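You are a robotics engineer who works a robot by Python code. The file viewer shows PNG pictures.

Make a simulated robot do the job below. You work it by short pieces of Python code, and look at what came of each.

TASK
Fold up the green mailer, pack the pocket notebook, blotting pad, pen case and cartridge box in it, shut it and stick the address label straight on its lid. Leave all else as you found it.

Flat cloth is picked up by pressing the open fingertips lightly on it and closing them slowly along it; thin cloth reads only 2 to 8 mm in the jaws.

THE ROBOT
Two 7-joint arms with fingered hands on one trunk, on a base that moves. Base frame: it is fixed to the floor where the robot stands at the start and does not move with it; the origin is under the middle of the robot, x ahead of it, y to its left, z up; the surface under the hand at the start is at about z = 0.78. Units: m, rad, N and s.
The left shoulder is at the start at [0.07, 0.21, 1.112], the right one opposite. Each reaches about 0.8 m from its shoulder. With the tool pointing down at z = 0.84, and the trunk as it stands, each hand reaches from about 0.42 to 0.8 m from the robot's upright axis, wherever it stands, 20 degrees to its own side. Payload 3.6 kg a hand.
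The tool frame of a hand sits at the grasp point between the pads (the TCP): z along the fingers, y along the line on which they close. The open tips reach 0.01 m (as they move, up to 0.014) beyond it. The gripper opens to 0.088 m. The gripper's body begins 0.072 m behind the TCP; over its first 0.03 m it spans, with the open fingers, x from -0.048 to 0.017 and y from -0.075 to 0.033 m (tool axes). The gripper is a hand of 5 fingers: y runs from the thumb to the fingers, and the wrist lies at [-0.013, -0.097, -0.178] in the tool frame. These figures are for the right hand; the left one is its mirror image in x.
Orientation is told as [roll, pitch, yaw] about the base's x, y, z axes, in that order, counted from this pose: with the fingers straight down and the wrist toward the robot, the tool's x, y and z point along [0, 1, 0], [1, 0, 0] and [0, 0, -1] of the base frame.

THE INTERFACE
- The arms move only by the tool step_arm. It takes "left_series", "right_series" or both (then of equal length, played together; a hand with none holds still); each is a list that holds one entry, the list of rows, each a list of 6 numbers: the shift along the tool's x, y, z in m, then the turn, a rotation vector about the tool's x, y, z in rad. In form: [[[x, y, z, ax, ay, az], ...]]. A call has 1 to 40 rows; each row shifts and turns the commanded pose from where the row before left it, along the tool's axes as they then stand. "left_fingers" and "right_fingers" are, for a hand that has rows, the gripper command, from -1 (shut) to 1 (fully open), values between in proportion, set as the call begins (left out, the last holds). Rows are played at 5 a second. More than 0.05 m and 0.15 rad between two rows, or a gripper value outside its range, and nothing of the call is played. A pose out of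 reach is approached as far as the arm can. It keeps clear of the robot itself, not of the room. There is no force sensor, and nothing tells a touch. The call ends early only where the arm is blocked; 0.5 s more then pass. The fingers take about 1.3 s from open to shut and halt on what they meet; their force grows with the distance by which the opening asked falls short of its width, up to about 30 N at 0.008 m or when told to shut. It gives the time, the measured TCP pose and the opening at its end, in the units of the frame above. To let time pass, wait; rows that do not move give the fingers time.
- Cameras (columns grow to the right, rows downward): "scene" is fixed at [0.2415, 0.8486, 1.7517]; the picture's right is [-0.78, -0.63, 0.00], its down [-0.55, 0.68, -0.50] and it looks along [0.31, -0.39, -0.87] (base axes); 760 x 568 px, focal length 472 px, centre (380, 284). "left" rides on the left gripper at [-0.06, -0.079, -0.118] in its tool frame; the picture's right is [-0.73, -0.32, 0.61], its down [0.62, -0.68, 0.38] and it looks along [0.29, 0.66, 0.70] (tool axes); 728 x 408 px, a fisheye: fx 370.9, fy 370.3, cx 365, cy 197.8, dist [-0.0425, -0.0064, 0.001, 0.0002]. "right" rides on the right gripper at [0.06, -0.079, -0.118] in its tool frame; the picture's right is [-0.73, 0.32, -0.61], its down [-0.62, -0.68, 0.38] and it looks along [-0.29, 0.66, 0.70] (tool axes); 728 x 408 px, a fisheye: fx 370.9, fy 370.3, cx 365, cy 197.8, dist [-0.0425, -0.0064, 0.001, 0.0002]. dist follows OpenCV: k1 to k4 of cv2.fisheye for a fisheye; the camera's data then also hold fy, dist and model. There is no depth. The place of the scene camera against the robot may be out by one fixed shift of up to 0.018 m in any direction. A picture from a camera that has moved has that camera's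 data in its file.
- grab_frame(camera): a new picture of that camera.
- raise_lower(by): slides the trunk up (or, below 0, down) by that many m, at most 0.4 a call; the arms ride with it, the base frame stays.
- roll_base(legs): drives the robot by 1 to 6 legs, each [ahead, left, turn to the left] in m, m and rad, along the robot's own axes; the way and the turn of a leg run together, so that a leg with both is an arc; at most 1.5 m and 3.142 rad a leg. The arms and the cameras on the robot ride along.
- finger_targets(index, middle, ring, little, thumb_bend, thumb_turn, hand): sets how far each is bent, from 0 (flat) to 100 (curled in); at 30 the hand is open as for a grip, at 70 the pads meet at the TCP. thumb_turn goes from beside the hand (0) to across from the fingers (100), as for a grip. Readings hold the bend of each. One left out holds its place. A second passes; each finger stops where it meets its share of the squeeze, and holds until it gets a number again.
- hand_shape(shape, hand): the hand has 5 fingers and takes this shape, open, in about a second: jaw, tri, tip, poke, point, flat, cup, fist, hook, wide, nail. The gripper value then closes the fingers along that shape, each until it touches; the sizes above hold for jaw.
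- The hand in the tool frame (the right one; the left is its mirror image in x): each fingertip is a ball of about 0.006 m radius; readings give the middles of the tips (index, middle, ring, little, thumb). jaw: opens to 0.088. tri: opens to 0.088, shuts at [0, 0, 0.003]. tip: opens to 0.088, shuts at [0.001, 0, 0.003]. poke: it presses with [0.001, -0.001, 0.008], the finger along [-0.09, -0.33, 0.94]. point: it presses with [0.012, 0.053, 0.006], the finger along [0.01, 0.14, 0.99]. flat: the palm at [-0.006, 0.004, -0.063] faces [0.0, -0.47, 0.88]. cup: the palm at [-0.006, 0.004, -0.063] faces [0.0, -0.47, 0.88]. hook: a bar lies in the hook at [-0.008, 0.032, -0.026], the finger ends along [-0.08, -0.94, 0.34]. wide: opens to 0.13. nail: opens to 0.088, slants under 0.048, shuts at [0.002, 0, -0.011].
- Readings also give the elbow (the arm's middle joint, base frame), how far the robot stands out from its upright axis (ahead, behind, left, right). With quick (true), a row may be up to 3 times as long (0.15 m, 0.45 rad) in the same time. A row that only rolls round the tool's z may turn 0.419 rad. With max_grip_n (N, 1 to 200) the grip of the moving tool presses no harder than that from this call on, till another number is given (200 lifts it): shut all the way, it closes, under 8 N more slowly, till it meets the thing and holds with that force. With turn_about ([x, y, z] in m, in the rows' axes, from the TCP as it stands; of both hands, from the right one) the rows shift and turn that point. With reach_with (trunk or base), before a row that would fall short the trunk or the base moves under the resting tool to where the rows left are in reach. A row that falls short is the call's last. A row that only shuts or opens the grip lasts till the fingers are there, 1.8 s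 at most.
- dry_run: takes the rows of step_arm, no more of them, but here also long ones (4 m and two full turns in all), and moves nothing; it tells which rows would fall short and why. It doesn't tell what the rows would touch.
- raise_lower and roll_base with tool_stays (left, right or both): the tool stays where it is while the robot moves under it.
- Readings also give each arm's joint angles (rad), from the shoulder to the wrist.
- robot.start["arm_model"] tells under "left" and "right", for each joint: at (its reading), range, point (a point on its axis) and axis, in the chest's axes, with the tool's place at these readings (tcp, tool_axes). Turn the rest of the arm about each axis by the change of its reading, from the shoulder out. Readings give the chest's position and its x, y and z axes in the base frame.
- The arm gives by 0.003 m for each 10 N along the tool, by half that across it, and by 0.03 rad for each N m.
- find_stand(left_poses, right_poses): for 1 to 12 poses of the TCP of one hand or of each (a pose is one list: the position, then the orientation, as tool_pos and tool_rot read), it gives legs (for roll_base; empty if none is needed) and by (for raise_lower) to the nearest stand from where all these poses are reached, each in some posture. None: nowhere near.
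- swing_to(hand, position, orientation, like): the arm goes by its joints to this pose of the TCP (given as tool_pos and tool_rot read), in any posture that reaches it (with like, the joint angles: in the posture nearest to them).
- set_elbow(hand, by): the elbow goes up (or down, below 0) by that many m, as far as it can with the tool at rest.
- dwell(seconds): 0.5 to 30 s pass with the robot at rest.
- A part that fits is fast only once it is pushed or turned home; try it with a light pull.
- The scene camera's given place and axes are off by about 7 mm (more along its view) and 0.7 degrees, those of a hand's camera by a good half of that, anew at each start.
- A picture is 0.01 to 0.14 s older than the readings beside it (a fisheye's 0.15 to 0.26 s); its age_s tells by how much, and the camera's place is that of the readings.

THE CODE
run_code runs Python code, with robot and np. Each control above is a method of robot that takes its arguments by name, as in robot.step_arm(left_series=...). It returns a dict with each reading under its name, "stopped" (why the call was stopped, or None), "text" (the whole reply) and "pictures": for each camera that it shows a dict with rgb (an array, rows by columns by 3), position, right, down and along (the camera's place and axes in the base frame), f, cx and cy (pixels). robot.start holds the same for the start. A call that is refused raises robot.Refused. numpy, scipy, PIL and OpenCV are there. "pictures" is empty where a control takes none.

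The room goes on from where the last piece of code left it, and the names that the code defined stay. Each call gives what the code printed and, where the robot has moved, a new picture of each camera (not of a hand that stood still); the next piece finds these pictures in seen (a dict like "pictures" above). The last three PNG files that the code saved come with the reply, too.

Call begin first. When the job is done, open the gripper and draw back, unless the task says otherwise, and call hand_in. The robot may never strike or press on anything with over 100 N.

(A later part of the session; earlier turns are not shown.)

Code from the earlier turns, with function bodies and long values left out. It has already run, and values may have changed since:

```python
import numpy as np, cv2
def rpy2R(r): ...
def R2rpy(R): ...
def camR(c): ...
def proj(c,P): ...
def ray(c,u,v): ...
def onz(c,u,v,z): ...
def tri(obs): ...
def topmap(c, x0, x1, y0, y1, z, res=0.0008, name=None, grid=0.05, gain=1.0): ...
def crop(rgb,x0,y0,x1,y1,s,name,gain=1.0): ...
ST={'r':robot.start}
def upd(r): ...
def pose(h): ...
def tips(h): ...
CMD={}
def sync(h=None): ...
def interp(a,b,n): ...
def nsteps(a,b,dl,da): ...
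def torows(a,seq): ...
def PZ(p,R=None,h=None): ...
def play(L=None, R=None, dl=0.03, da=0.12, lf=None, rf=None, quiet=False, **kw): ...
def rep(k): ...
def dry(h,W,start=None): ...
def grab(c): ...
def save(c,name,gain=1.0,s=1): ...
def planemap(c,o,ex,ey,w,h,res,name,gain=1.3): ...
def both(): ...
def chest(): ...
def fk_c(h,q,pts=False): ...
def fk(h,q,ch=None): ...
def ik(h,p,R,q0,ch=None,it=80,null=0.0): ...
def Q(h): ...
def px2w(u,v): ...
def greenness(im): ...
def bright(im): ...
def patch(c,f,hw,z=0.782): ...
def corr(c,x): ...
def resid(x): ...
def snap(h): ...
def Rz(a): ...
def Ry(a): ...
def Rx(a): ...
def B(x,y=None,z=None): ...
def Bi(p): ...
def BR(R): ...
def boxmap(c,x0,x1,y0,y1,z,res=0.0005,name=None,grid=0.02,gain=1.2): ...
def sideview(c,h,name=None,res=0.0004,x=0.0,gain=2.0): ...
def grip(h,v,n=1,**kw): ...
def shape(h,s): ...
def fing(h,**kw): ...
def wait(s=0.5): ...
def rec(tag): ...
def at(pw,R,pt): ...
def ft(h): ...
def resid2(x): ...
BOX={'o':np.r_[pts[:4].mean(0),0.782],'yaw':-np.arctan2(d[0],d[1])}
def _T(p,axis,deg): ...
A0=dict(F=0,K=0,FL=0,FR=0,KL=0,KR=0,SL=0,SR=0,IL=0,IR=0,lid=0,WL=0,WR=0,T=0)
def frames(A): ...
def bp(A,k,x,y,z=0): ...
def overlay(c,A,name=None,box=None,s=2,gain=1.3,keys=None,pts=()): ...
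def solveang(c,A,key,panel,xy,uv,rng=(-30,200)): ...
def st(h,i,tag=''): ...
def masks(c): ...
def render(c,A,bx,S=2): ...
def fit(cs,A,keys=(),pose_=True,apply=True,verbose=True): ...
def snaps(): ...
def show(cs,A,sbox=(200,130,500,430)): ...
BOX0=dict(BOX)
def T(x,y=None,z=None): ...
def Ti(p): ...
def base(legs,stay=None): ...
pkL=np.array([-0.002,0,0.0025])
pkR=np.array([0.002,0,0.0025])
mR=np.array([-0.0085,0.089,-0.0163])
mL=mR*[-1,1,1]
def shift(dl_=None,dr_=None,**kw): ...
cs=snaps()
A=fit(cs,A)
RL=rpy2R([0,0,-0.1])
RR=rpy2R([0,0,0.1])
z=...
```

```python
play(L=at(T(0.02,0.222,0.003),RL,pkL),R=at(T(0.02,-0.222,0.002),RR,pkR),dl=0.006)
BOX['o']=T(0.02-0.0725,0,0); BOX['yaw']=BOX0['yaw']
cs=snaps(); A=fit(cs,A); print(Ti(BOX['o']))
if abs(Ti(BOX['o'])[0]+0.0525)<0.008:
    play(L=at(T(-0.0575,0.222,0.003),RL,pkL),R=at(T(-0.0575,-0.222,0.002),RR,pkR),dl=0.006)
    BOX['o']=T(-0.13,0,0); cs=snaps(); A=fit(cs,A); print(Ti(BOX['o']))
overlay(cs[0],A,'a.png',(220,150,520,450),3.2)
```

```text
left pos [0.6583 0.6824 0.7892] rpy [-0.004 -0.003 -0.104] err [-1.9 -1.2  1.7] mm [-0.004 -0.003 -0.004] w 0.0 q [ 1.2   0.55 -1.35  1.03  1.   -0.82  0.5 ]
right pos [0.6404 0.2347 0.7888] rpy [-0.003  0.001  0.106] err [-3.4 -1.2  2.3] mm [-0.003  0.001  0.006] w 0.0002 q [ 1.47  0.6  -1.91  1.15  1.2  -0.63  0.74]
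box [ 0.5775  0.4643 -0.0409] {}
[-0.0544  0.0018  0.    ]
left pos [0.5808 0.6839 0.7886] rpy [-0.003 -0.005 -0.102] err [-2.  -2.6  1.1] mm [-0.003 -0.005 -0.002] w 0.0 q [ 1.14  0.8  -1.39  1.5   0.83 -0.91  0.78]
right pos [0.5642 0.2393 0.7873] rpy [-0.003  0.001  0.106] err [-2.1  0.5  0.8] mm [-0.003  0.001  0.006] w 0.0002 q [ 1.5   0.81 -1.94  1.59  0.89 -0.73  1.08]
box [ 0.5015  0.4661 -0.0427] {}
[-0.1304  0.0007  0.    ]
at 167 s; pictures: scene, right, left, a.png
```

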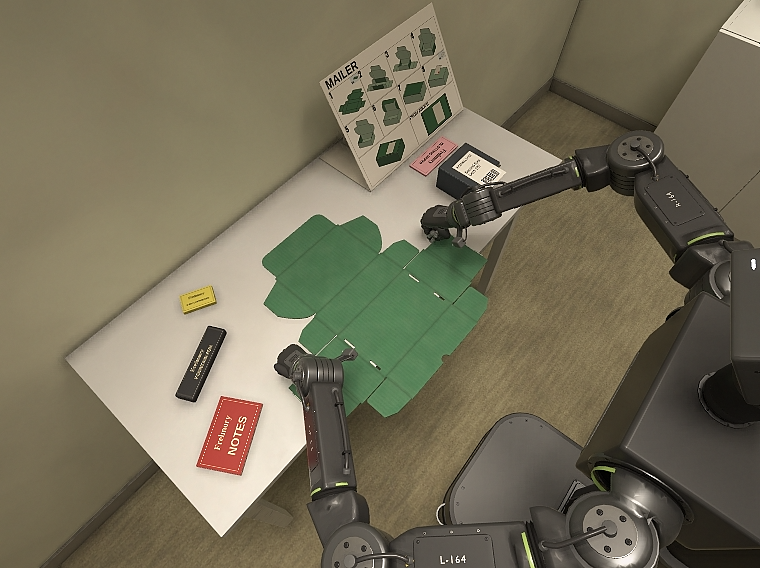

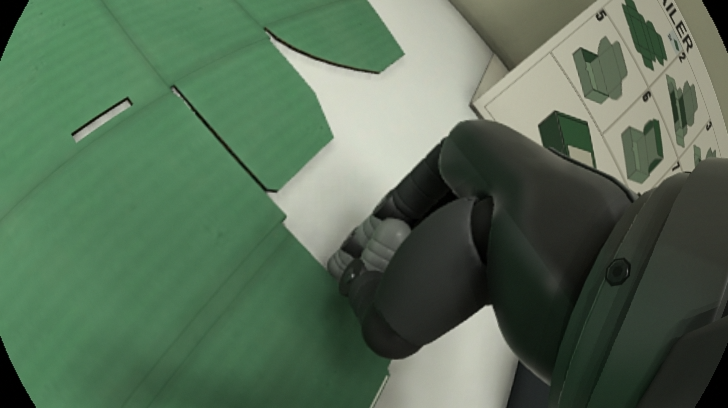

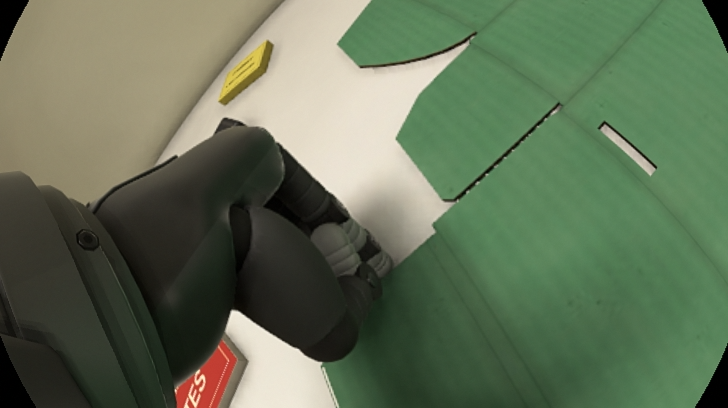

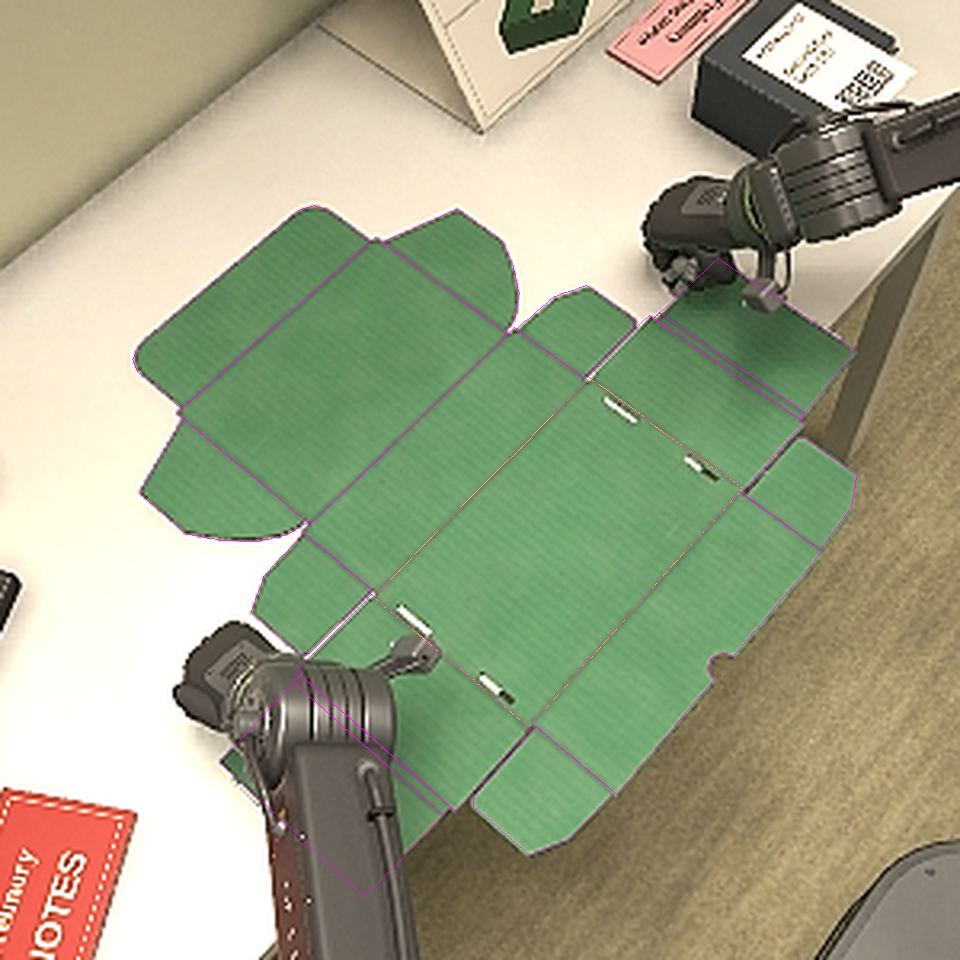

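```python
shift([0.008,0,0],[0.008,0,0],quiet=True); shift([0,0,0.07],[0,0,0.07],quiet=True)
base([[-0.10,0,0]])
shape('right','flat')
RL=rpy2R([0,0,-0.9])
play(L=[at(B(0.035,0.05,0.05),RL,pkL)])
play(L=[at(B(0.035,0.05,0.003),RL,pkL)],dl=0.012)
def fwall(th_,r=0.055,y=-0.04,off=0.008):
    t=np.radians(th_); return B(-0.0713-r*np.cos(t)-off*np.sin(t),y,r*np.sin(t)-off*np.cos(t))
RR=BR(rpy2R([0,-0.35,0.35]))
W=[at(B(-0.175,-0.06,0.06),RR,mR),at(B(-0.175,-0.06,-0.025),RR,mR),at(fwall(-18),RR,mR)]
dry('right',W)
```

```text
[-0.1378, 0.4597, 0.002]
left pos [0.5411 0.5171 0.8336] rpy [-0.001  0.003 -0.902] err [ 0.9  1.3 -0.9] mm [ 0.002  0.003 -0.002] w 0.0 q [ 1.27  0.27 -1.26  0.84  1.47 -0.95 -0.46]
left pos [0.543  0.5165 0.7912] rpy [ 0.    -0.004 -0.903] err [2.8 0.7 3.7] mm [-0.003 -0.002 -0.003] w 0.0 q [ 1.21  0.21 -1.23  0.72  1.48 -0.89 -0.57]
every row is in reach
right fingertips at the last pose, as now bent (base frame): [[0.365, 0.446, 0.758], [0.38, 0.431, 0.757], [0.378, 0.412, 0.758], [0.363, 0.387, 0.762], [0.322, 0.458, 0.765]]
at 176 s; pictures: scene, right, left
```

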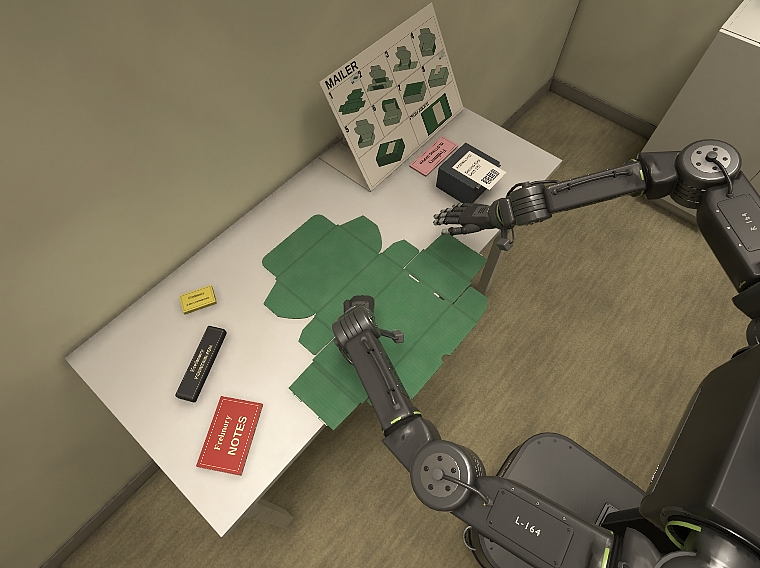

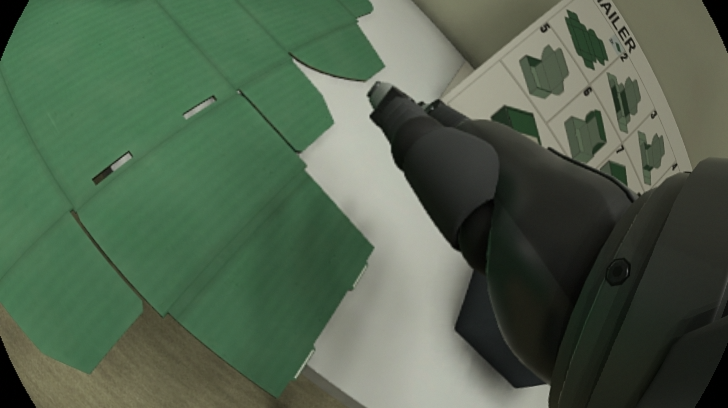

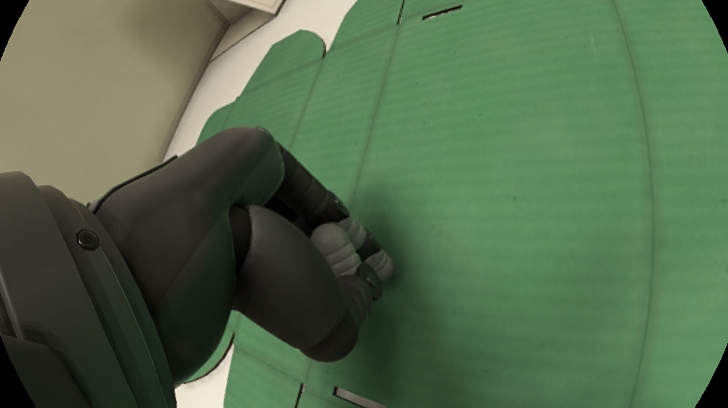

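```python
play(R=W)
play(R=[at(fwall(t),RR,mR) for t in range(-10,61,10)],dl=0.01)
cs=snaps(); A['F']=60; A=fit(cs,A,['F']); overlay(cs[2],A,'b.png',None,1.7)
play(R=[at(fwall(t),RR,mR) for t in range(50,-1,-10)]+[at(B(-0.18,-0.05,0.0),RR,mR)],dl=0.012)
wait(1)
cs=snaps(); A['F']=35; A=fit(cs,A,['F']); overlay(cs[0],A,'a.png',(220,150,520,450),3.2); overlay(cs[2],A,'c.png',None,1.7)
```

```text
right pos [0.3037 0.4157 0.7116] rpy [ 0.    -0.351  0.307] err [ 1.8 -0.1  0. ] mm [ 0.    -0.001 -0.   ] w 0.0805 q [ 1.04  0.63 -1.94  2.03 -0.25 -1.17  1.75]
right pos [0.3166 0.4158 0.779 ] rpy [ 0.004 -0.347  0.303] err [-0.7  0.7 -0.8] mm [ 0.003  0.004 -0.003] w 0.0805 q [ 1.18  0.68 -1.89  2.16 -0.06 -1.22  1.66]
box [ 0.5027  0.465  -0.0334] {'F': 41.6}
right pos [0.2444 0.4045 0.7356] rpy [ 0.001 -0.349  0.308] err [ 0.2 -1.  -0.6] mm [0.001 0.001 0.001] w 0.0805 q [ 1.    0.7  -1.98  2.24 -0.32 -1.34  1.73]
box [ 0.5027  0.465  -0.0334] {'F': 6.1}
at 186 s; pictures: scene, right, b.png, a.png, c.png
```

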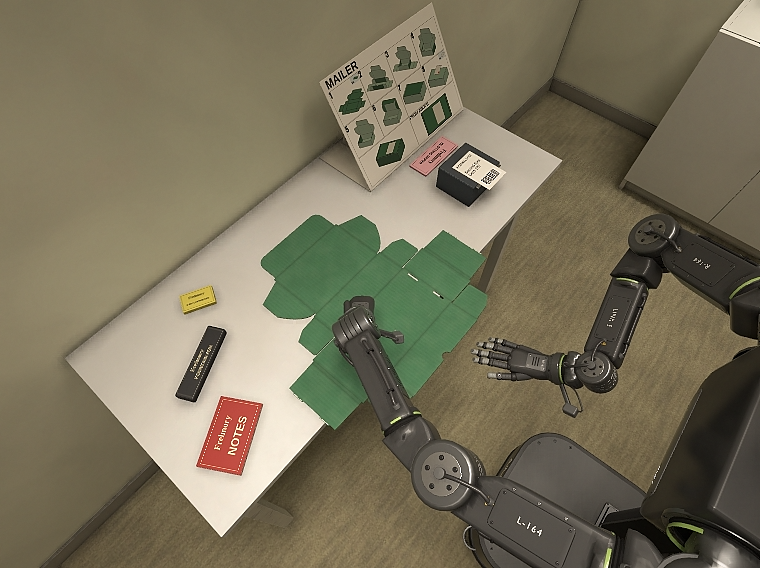

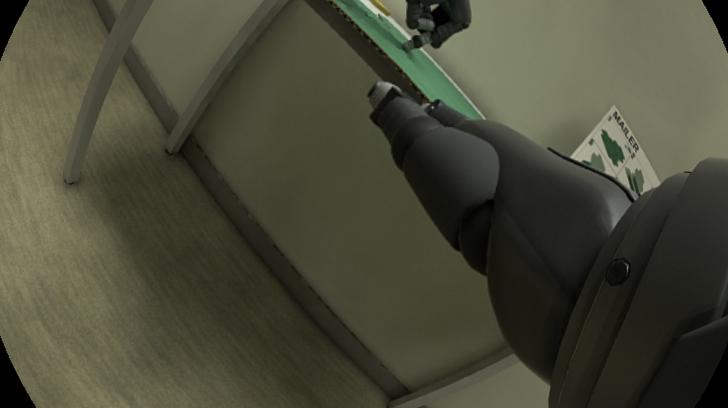

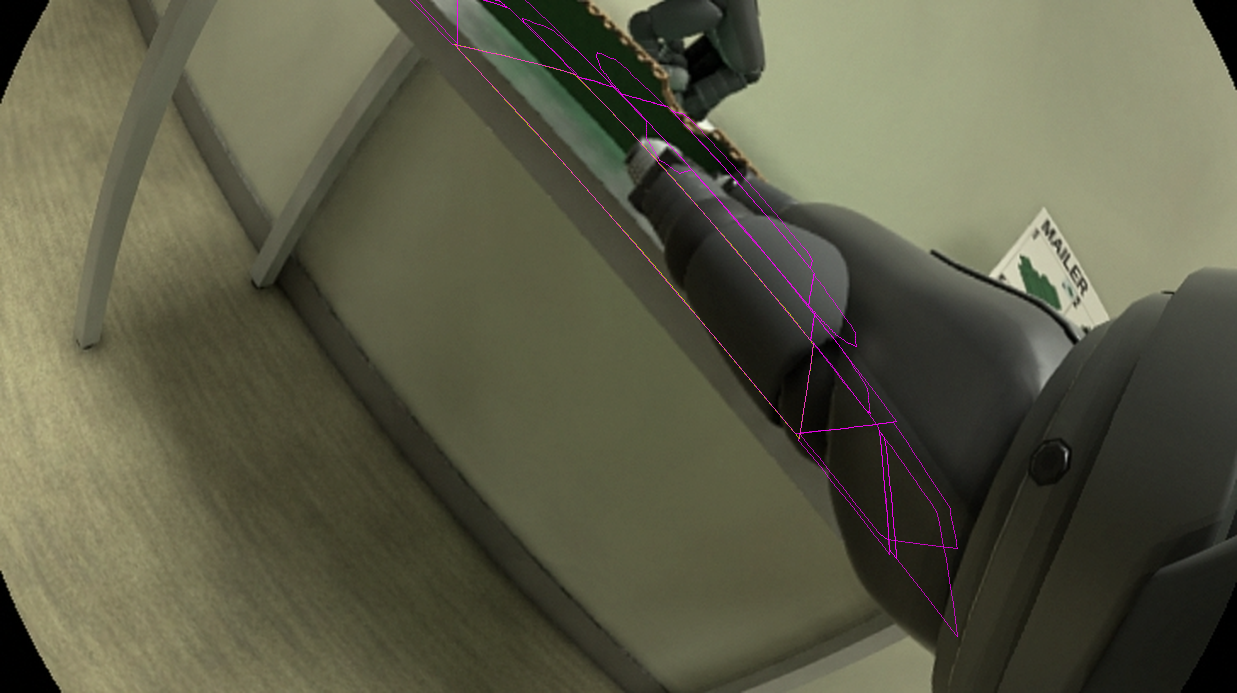

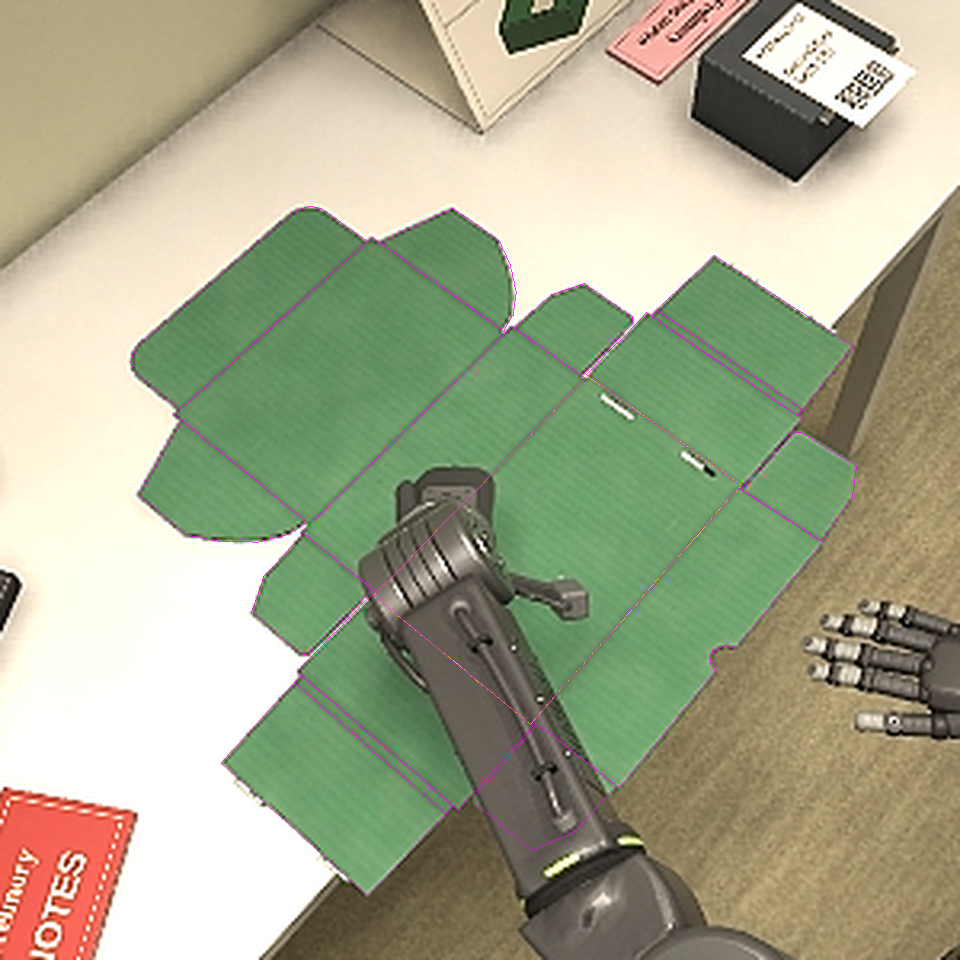

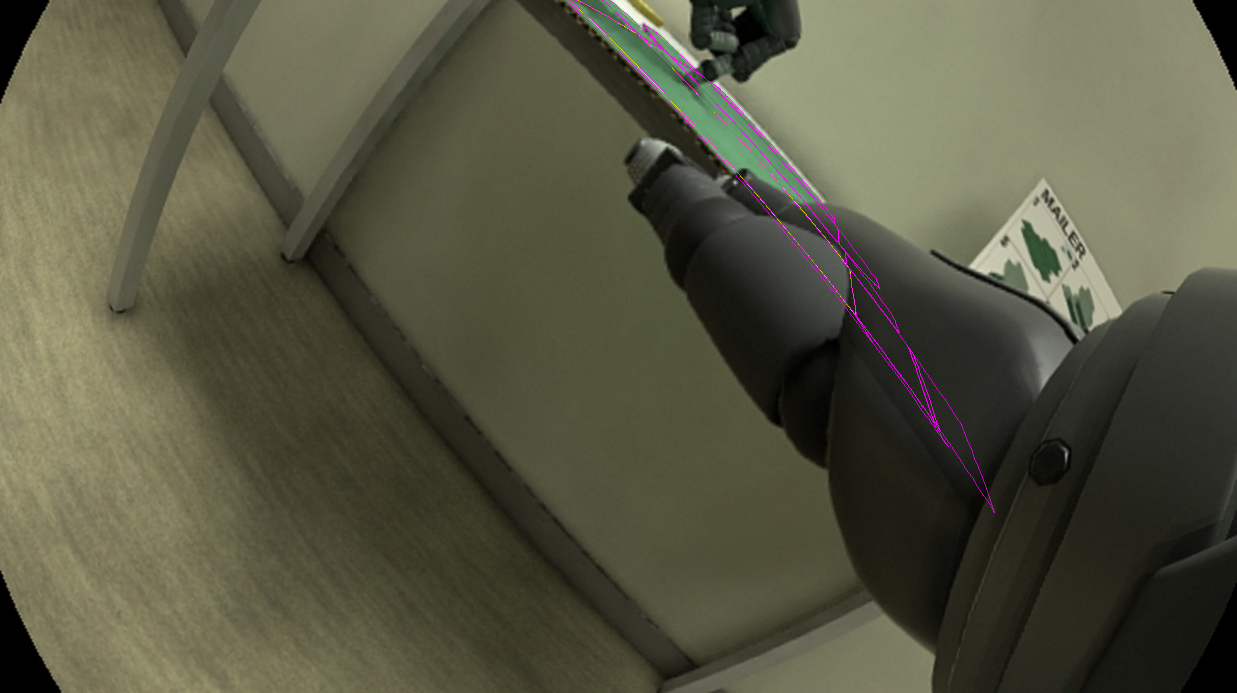

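```python
shift([0,0,0.025],None,quiet=True)
RL=rpy2R([0,0,-1.3])
play(L=[at(B(0.005,0.06,0.03),RL,pkL)])
play(L=[at(B(0.005,0.06,0.001),RL,pkL)],dl=0.01)
def RF(t): return BR(rpy2R([0,np.interp(t,[20,100],[-0.35,-0.05]),0.3]))
play(R=[at(B(-0.175,-0.06,-0.02),RR,mR),at(fwall(-10,y=-0.06),RR,mR)])
play(R=[at(fwall(t,y=-0.06),RF(t),mR) for t in range(0,91,10)],dl=0.01); st('right',1); st('left',0)
cs=snaps(); A['F']=90; A=fit(cs,A,['F']); overlay(cs[1],A,'b.png',None,1.7)
play(R=[at(fwall(t,y=-0.06),RF(t),mR) for t in range(80,19,-10)]+[at(B(-0.18,-0.06,0.02),RR,mR)],dl=0.012)
wait(1)
cs=snaps(); A['F']=50; A=fit(cs,A,['F']); overlay(cs[0],A,'a.png',(220,150,520,450),3.2); overlay(cs[1],A,'c.png',None,1.7)
```

```text
left pos [0.5132 0.5263 0.8149] rpy [-0.005 -0.002 -1.302] err [1.6 1.  0.4] mm [-0.003  0.004 -0.002] w 0.0 q [ 1.23  0.24 -1.18  0.72  1.66 -1.13 -1.02]
left pos [0.5152 0.5246 0.7914] rpy [ 0.006 -0.004 -1.301] err [ 3.6 -0.7  5.9] mm [-0.002 -0.007 -0.001] w 0.0 q [ 1.2   0.2  -1.16  0.62  1.66 -1.1  -1.09]
right pos [0.3014 0.396  0.7188] rpy [ 0.002 -0.349  0.308] err [1.7 2.3 0.1] mm [0.001 0.002 0.001] w 0.0805 q [ 1.03  0.71 -1.92  2.06 -0.26 -1.13  1.73]
right pos [0.3354 0.3933 0.8118] rpy [ 0.003 -0.089  0.263] err [ 0.4  0.4 -1.2] mm [ 0.003 -0.001 -0.003] w 0.0805 q [ 1.35  0.71 -1.79  2.13  0.48 -1.17  1.45]
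 right err [ 0.4  0.4 -1.2] tip [-79.2 -61.   57.7] ft [ -9.4  88.7 -20.1]
 left err [ 4.1 -1.7  6.6] tip [10.5 55.9  7.1] ft [-1.5  2.8  3. ]
box [0.5042 0.4631 0.0093] {'F': 84.4}
right pos [0.2506 0.3857 0.7555] rpy [ 0.003 -0.352  0.309] err [ 2.8 -0.3 -0.7] mm [ 0.003 -0.001  0.003] w 0.0805 q [ 1.    0.8  -1.93  2.31 -0.3  -1.29  1.67]
box [0.5072 0.4624 0.0243] {'F': 47.8}
at 200 s; pictures: scene, right, left, b.png, a.png, c.png
```

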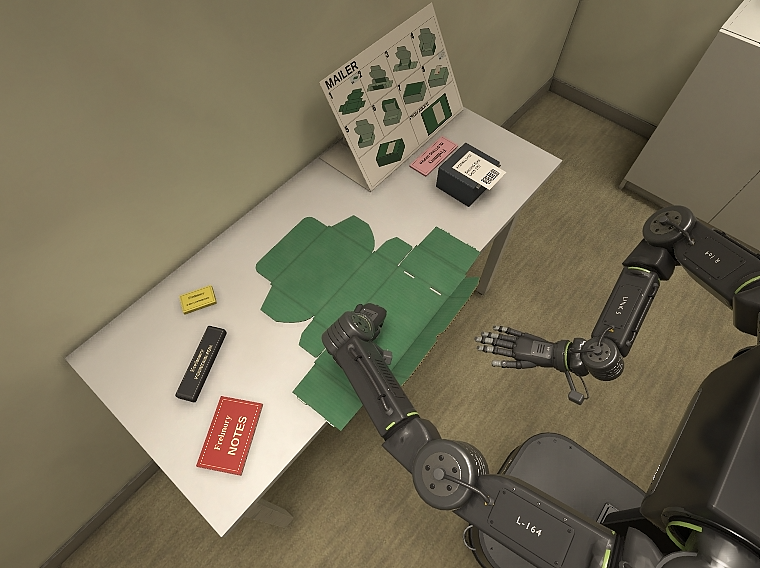

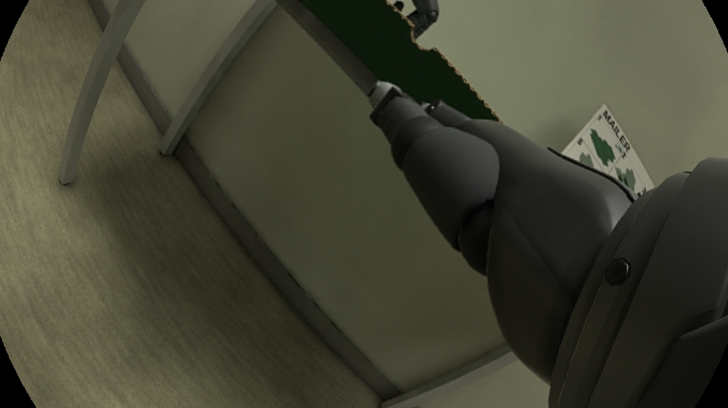

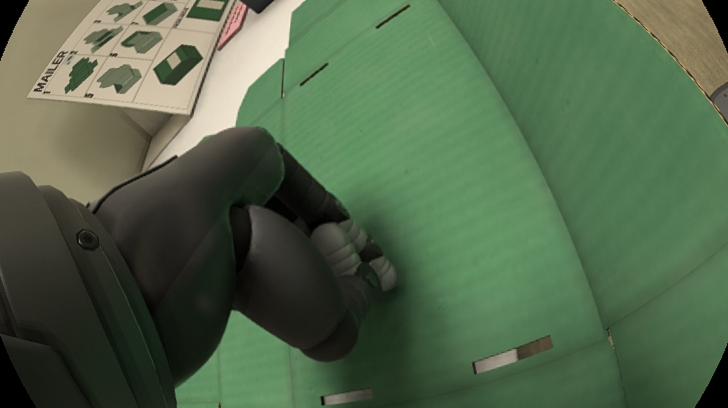

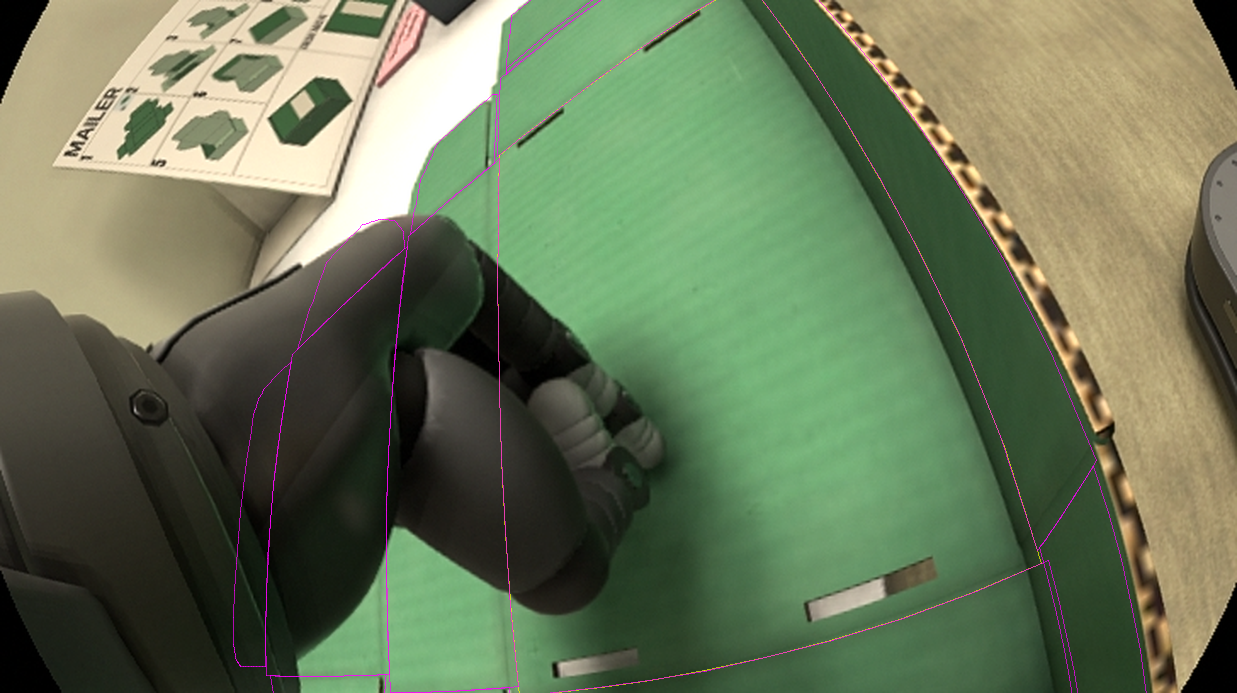

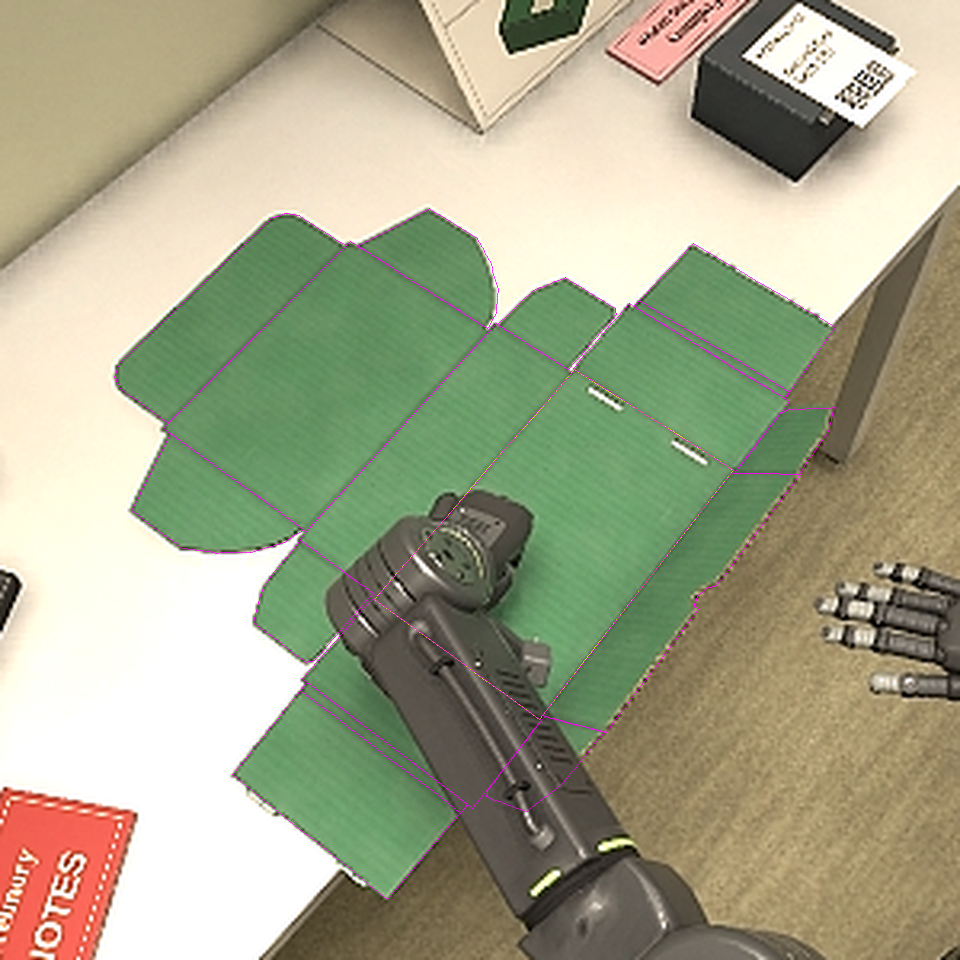

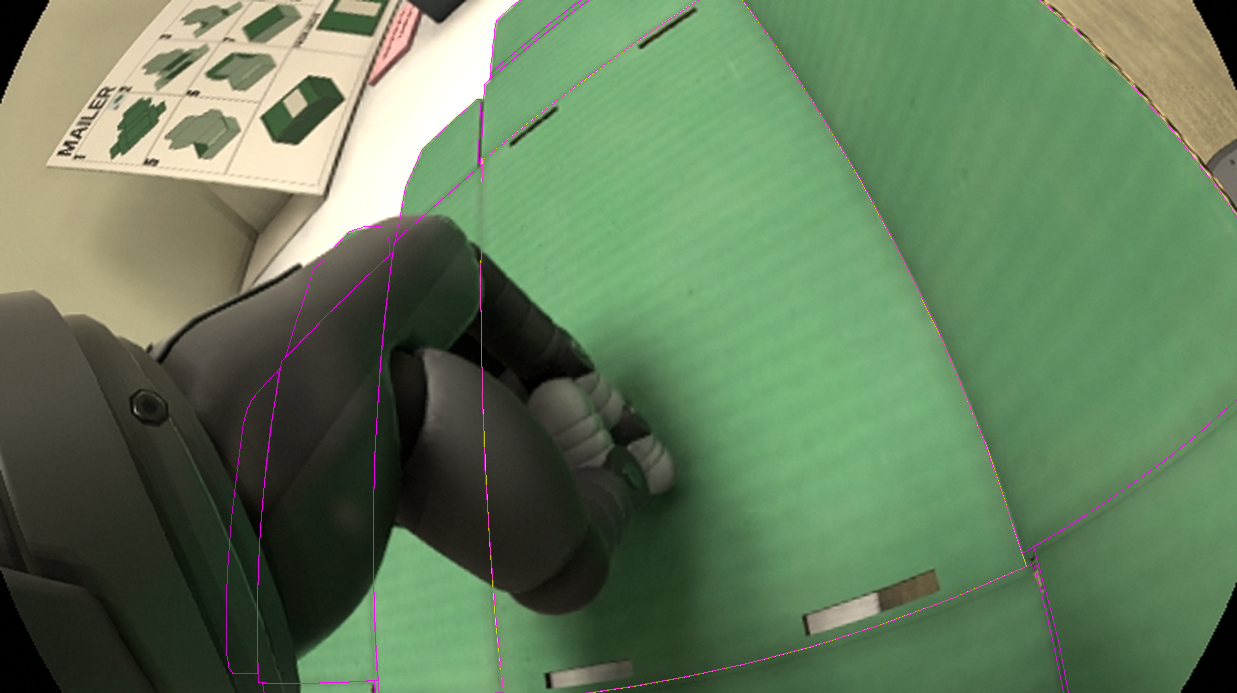

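```python
shift([0,0,0.025],None,quiet=True)
RL=BR(rpy2R([0,0,-1.3]))
play(L=[at(B(0.010,0.03,0.025),RL,pkL)])
play(L=[at(B(0.010,0.03,0.002),RL,pkL)],dl=0.01)
def RF(t): return BR(rpy2R([0,np.interp(t,[20,100,130],[-0.35,-0.05,0.05]),0.15]))
yy=0.022
play(R=[at(fwall(25,y=yy),RF(25),mR)])
play(R=[at(fwall(t,y=yy),RF(t),mR) for t in range(35,121,5)],dl=0.01); st('right',1); st('left',0)
cs=snaps(); A['F']=118; A=fit(cs,A,['F']); overlay(cs[1],A,'b.png',None,1.7)
play(R=[at(fwall(t,y=yy),RF(t),mR) for t in range(110,59,-10)],dl=0.012)
wait(1)
cs=snaps(); A['F']=82; A=fit(cs,A,['F']); overlay(cs[0],A,'a.png',(220,150,520,450),3.2); overlay(cs[1],A,'c.png',None,1.7)
```

```text
left pos [0.5196 0.4943 0.8084] rpy [-0.003  0.005 -1.273] err [ 1.3  1.1 -1.1] mm [0.004 0.004 0.003] w 0.0 q [ 1.24  0.12 -1.16  0.59  1.62 -1.1  -1.01]
left pos [0.5205 0.494  0.7935] rpy [ 0.001 -0.002 -1.273] err [2.2 0.8 7. ] mm [-0.002 -0.002  0.003] w 0.0 q [ 1.22  0.09 -1.14  0.5   1.62 -1.08 -1.08]
right pos [0.3059 0.4761 0.7532] rpy [-0.002 -0.332  0.173] err [ 2.9  0.1 -0.4] mm [-0.002 -0.001 -0.002] w 0.0805 q [ 0.72  0.44 -1.48  2.01 -0.21 -1.42  1.39]
SHORT/STOP a turn about the tool's z of: [0.0, -4.014]
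trunk travel left (down, up): [-0.648, 0.292]
robot x, y, heading: [-0.1378, 0.4597, 0.002]
stands out: [0.714, 0.267, 0.284, 0.27]
chest position: [-0.1371, 0.4615, 1.1112]
chest axes: [[1.0, -0.0002, -0.001], [0.0002, 1.0, -0.0004], [0.001, 0.0004, 1.0]]
right pos [0.3243 0.478  0.7986] rpy [-0.003 -0.164  0.176] err [-42.2   2.  -20.2] mm [ 0.029 -0.178  0.001] w 0.0805 q [ 0.1  -0.13 -0.58  2.03 -0.34 -1.42  0.3 ]
right pos [0.3243 0.478  0.7986] rpy [-0.003 -0.164  0.176] err [0. 0. 0.] mm [0. 0. 0.] w 0.0805 q [ 0.1  -0.13 -0.58  2.03 -0.34 -1.42  0.3 ]
 right err [0. 0. 0.] tip [-98.1  23.8  46. ] ft [ -9.1  87.6 -15.3]
 left err [ 1.1 -0.2  5.5] tip [10.9 30.   7.1] ft [-2.1 -0.3  2.9]
box [0.5072 0.4639 0.0243] {'F': 67.8}
right pos [0.3243 0.478  0.7988] rpy [-0.003 -0.164  0.176] err [7.6 0.9 6.8] mm [-0.009  0.035  0.001] w 0.0805 q [ 0.1  -0.13 -0.58  2.03 -0.34 -1.42  0.31]
box [0.5072 0.4624 0.0243] {'F': 71.1}
at 208 s; pictures: scene, right, left, b.png, a.png, c.png
```

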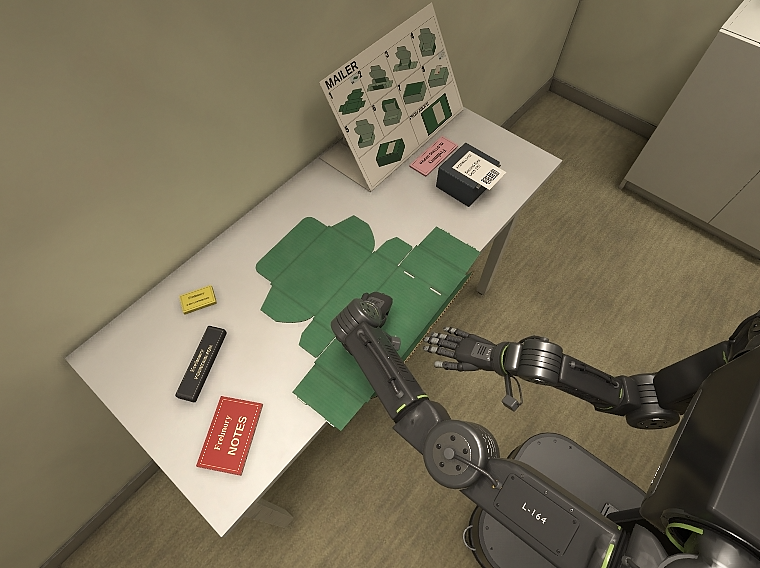

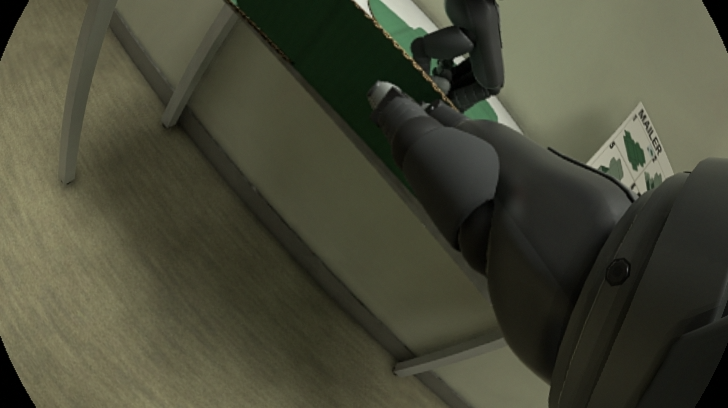

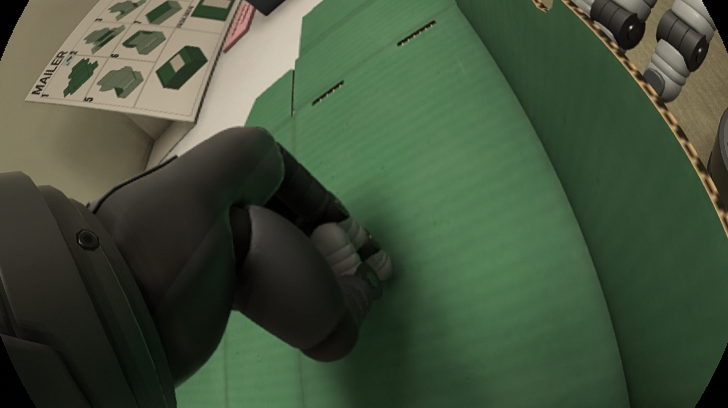

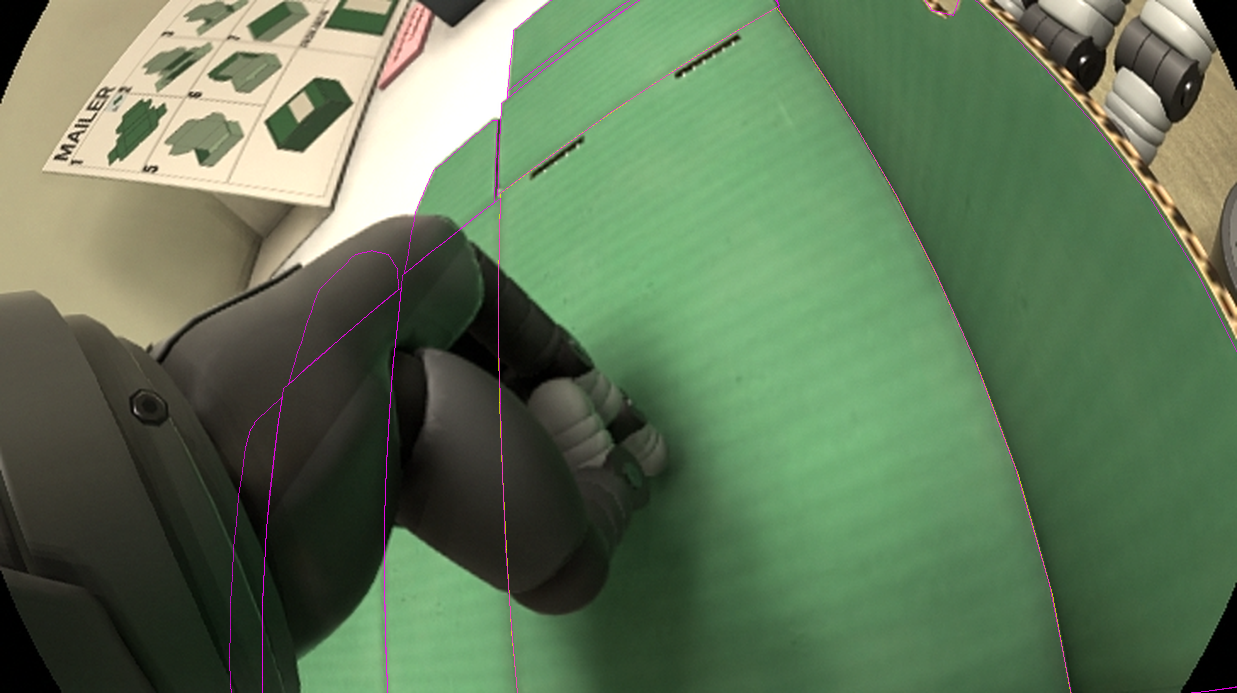

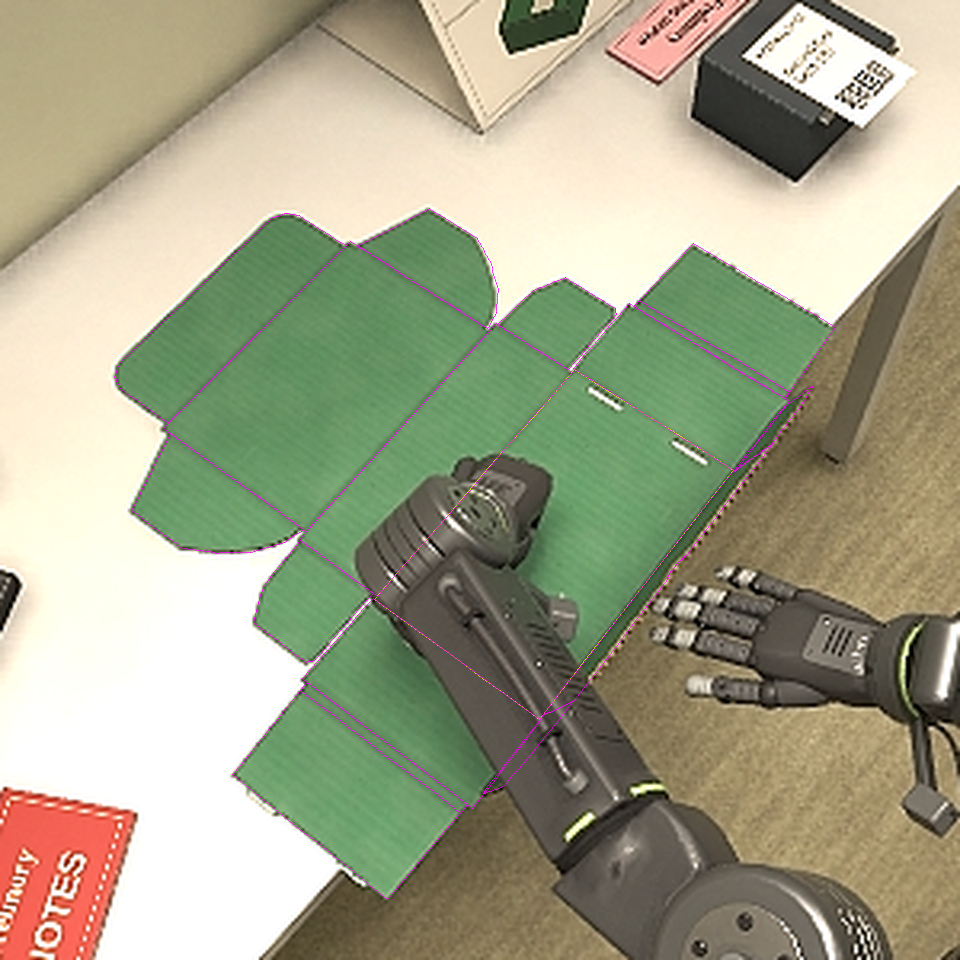

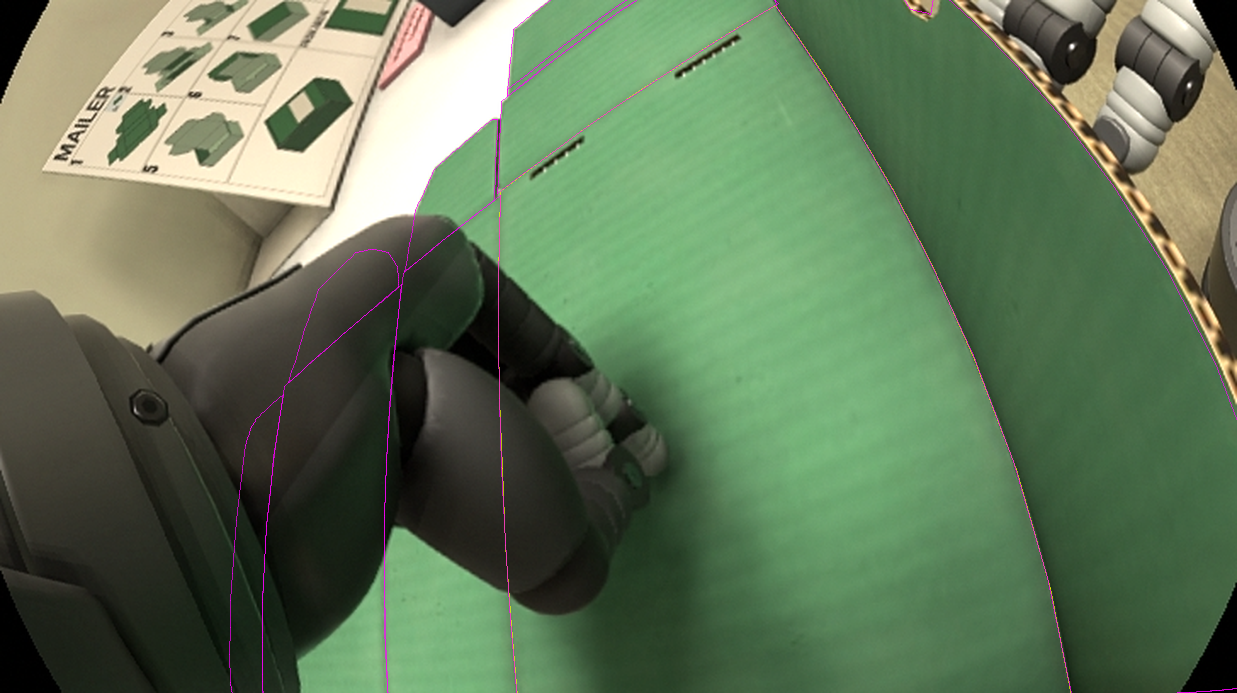

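```python
print(LAST['text']); print([k for k in ST['r'].keys()])
sync('right')
r=dry('right',[(CMD['right'][0]+[0.04,0,0.02],BR(rpy2R([0,0.05,0.15])))]); print(r.keys())
r=dry('right',[(CMD['right'][0]+[0.0,-0.03,0.0],BR(rpy2R([0,-0.15,0.5])))])
```

```text
time_s: 207.0
left_tool_pos: [0.5194, 0.493, 0.792]
left_tool_rot: [-0.001, -0.003, -1.275]
left_grip_width: 0.0
left_shape: poke
left_bend: [71.0, 93.0, 95.0, 96.0, 100.0, 100.0]
left_fingertips: [[-0.0021, -0.0003, 0.0029], [0.0076, -0.003, -0.0393], [0.0204, -0.0059, -0.0459], [0.0322, -0.0069, -0.0521], [-0.0056, -0.0035, -0.0344]]
left_joint angles: [1.225, 0.086, -1.138, 0.501, 1.625, -1.086, -1.08]
left_elbow: [0.2265, 0.6732, 1.0175]
right_tool_pos: [0.3243, 0.478, 0.7988]
right_tool_rot: [-0.003, -0.164, 0.176]
right_grip_width: 0.0805
right_shape: flat
right_bend: [1.0, 1.0, 3.0, 0.0, 71.0, 0.0]
right_fingertips: [[0.0094, 0.0803, -0.0216], [-0.0086, 0.0878, -0.016], [-0.0262, 0.0783, -0.0148], [-0.0466, 0.0633, -0.0304], [0.0339, 0.0476, -0.0405]]
right_joint angles: [0.103, -0.134, -0.581, 2.028, -0.344, -1.417, 0.307]
right_elbow: [-0.0142, 0.3055, 0.8158]
right hand out of reach, approached as far as the arm can: row 1 (row 1: the arm would meet the robot's body; short by 0.009 m and 0.035 rad)
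right joints allow a turn about the tool's z of: [0.0, -4.014]
trunk travel left (down, up): [-0.648, 0.292]
robot x, y, heading: [-0.1378, 0.4597, 0.002]
stands out: [0.714, 0.267, 0.285, 0.27]
chest position: [-0.1371, 0.4615, 1.1112]
chest axes: [[1.0, -0.0003, -0.001], [0.0002, 1.0, -0.0004], [0.001, 0.0004, 1.0]]
['stopped', 'text', 'time_s', 'left_tool_pos', 'left_tool_rot', 'left_grip_width', 'left_shape', 'left_bend', 'left_fingertips', 'left_joint angles', 'left_elbow', 'right_tool_pos', 'right_tool_rot', 'right_grip_width', 'right_shape', 'right_bend', 'right_fingertips', 'right_joint angles', 'right_elbow', 'trunk travel left (down, up)', 'robot x, y, heading', 'stands out', 'chest position', 'chest axes', 'pictures']
right hand would fall short: row 1 (row 1: the arm would meet the robot's body; short by 0.045 m and 0.209 rad; another posture of the arm reaches the last pose; with reach_with the robot looks for a place from which the rows are in reach)
right fingertips at the last pose, as now bent (base frame): [[0.443, 0.499, 0.836], [0.455, 0.482, 0.832], [0.449, 0.463, 0.832], [0.436, 0.441, 0.847], [0.407, 0.517, 0.857]]
dict_keys(['stopped', 'text', 'right hand would fall short', 'right fingertips at the last pose, as now bent (base frame)', 'pictures'])
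every row is in reach
right fingertips at the last pose, as now bent (base frame): [[0.385, 0.492, 0.832], [0.404, 0.481, 0.829], [0.404, 0.46, 0.828], [0.397, 0.435, 0.839], [0.343, 0.495, 0.845]]
at 208 s; pictures: scene
```

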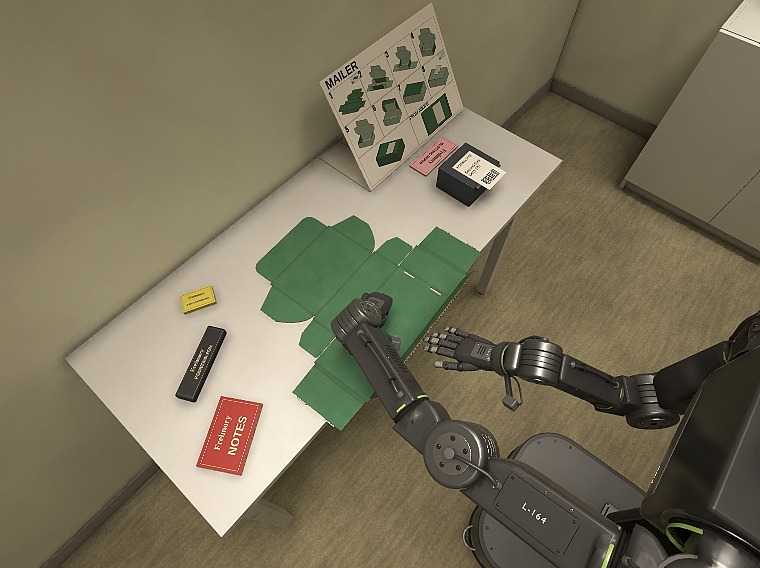

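```python
lib7=r'''
class Short(Exception): pass
def plan(L=None,R=None,dl=0.03,da=0.12):
    W={k:v for k,v in (('left',L),('right',R)) if v is not None}
    for k in W:
        if isinstance(W[k],tuple): W[k]=[W[k]]
        W[k]=[PZ(w[0],w[1],k) for w in W[k]]
    m=max(len(v) for v in W.values())
    for k in W: W[k]=W[k]+[W[k][-1]]*(m-len(W[k]))
    cur={k:CMD[k] for k in W}; seq={k:[] for k in W}
    for i in range(m):
        n=max(nsteps(cur[k],W[k][i],dl,da) for k in W)
        for k in W: seq[k]+=interp(cur[k],W[k][i],n); cur[k]=W[k][i]
    return seq
def check(L=None,R=None,dl=0.04,da=0.14,verbose=True):
    seq=plan(L,R,dl,da); N=len(next(iter(seq.values())))
    ii=np.unique(np.round(np.linspace(0,N-1,min(N,40))).astype(int))
    r=robot.dry_run(**{k+'_series':[torows(CMD[k],[seq[k][i] for i in ii])] for k in seq})
    bad={k:r[k] for k in r if 'short' in k or 'reach' in k and 'every' not in k}
    if verbose: print('check',len(ii),bad or 'ok')
    return bad
def play(L=None,R=None,dl=0.03,da=0.12,lf=None,rf=None,quiet=False,chk=True,tol=0.015,**kw):
    if chk:
        bad=check(L,R,dl,da,False)
        if bad: raise Short('dry run: %s'%bad)
    seq=plan(L,R,dl,da); N=len(next(iter(seq.values())))
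    for s in range(0,N,40):
        a=dict(kw)
        for k in seq: a[k+'_series']=[torows(CMD[k],seq[k][s:s+40])]
        if lf is not None and 'left' in seq: a['left_fingers']=lf
        if rf is not None and 'right' in seq: a['right_fingers']=rf
        r=upd(robot.step_arm(**a)); LAST['text']=r['text']
        for k in seq: CMD[k]=seq[k][min(s+40,N)-1]
        msg=[l for l in r['text'].split('\n') if 'out of reach' in l or 'blocked' in l]
        if r.get('stopped') or msg:
            [rep(k) for k in seq]; [sync(k) for k in seq]
            raise Short('%s %s'%(r.get('stopped'),msg))
        if any(np.linalg.norm(pose(k)[0]-CMD[k][0])>tol for k in seq):
            [rep(k) for k in seq]; raise Short('large error')
    if not quiet:
        for k in seq: rep(k)
    return r
def elbow(h,by):
    r=upd(robot.set_elbow(hand=h,by=by)); print(h,'elbow',r[h+'_elbow'],np.round(Q(h),2)); sync(h)
'''
open('lib7.py','w').write(lib7); exec(lib7)
def RF(t): return BR(rpy2R([0,np.interp(t,[20,100,130],[-0.3,-0.15,-0.1]),0.45]))
play(R=at(B(-0.15,-0.0,0.04),RF(30),mR))
elbow('right',0.15)
yy=0.015
check(R=[at(fwall(t,y=yy),RF(t),mR) for t in range(35,131,5)])
```

```text
right pos [0.2813 0.428  0.7808] rpy [ 0.001 -0.282  0.472] err [ 0.  -1.3 -0.8] mm [ 0.001 -0.    -0.002] w 0.0805 q [-0.01  0.3  -0.58  2.25  0.05 -1.15  0.25]
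right elbow [0.1217, 0.064, 0.9583] [ 0.91  0.75 -1.6   2.25  0.01 -1.13  1.29]
check 20 ok
at 211 s; pictures: scene, right
```

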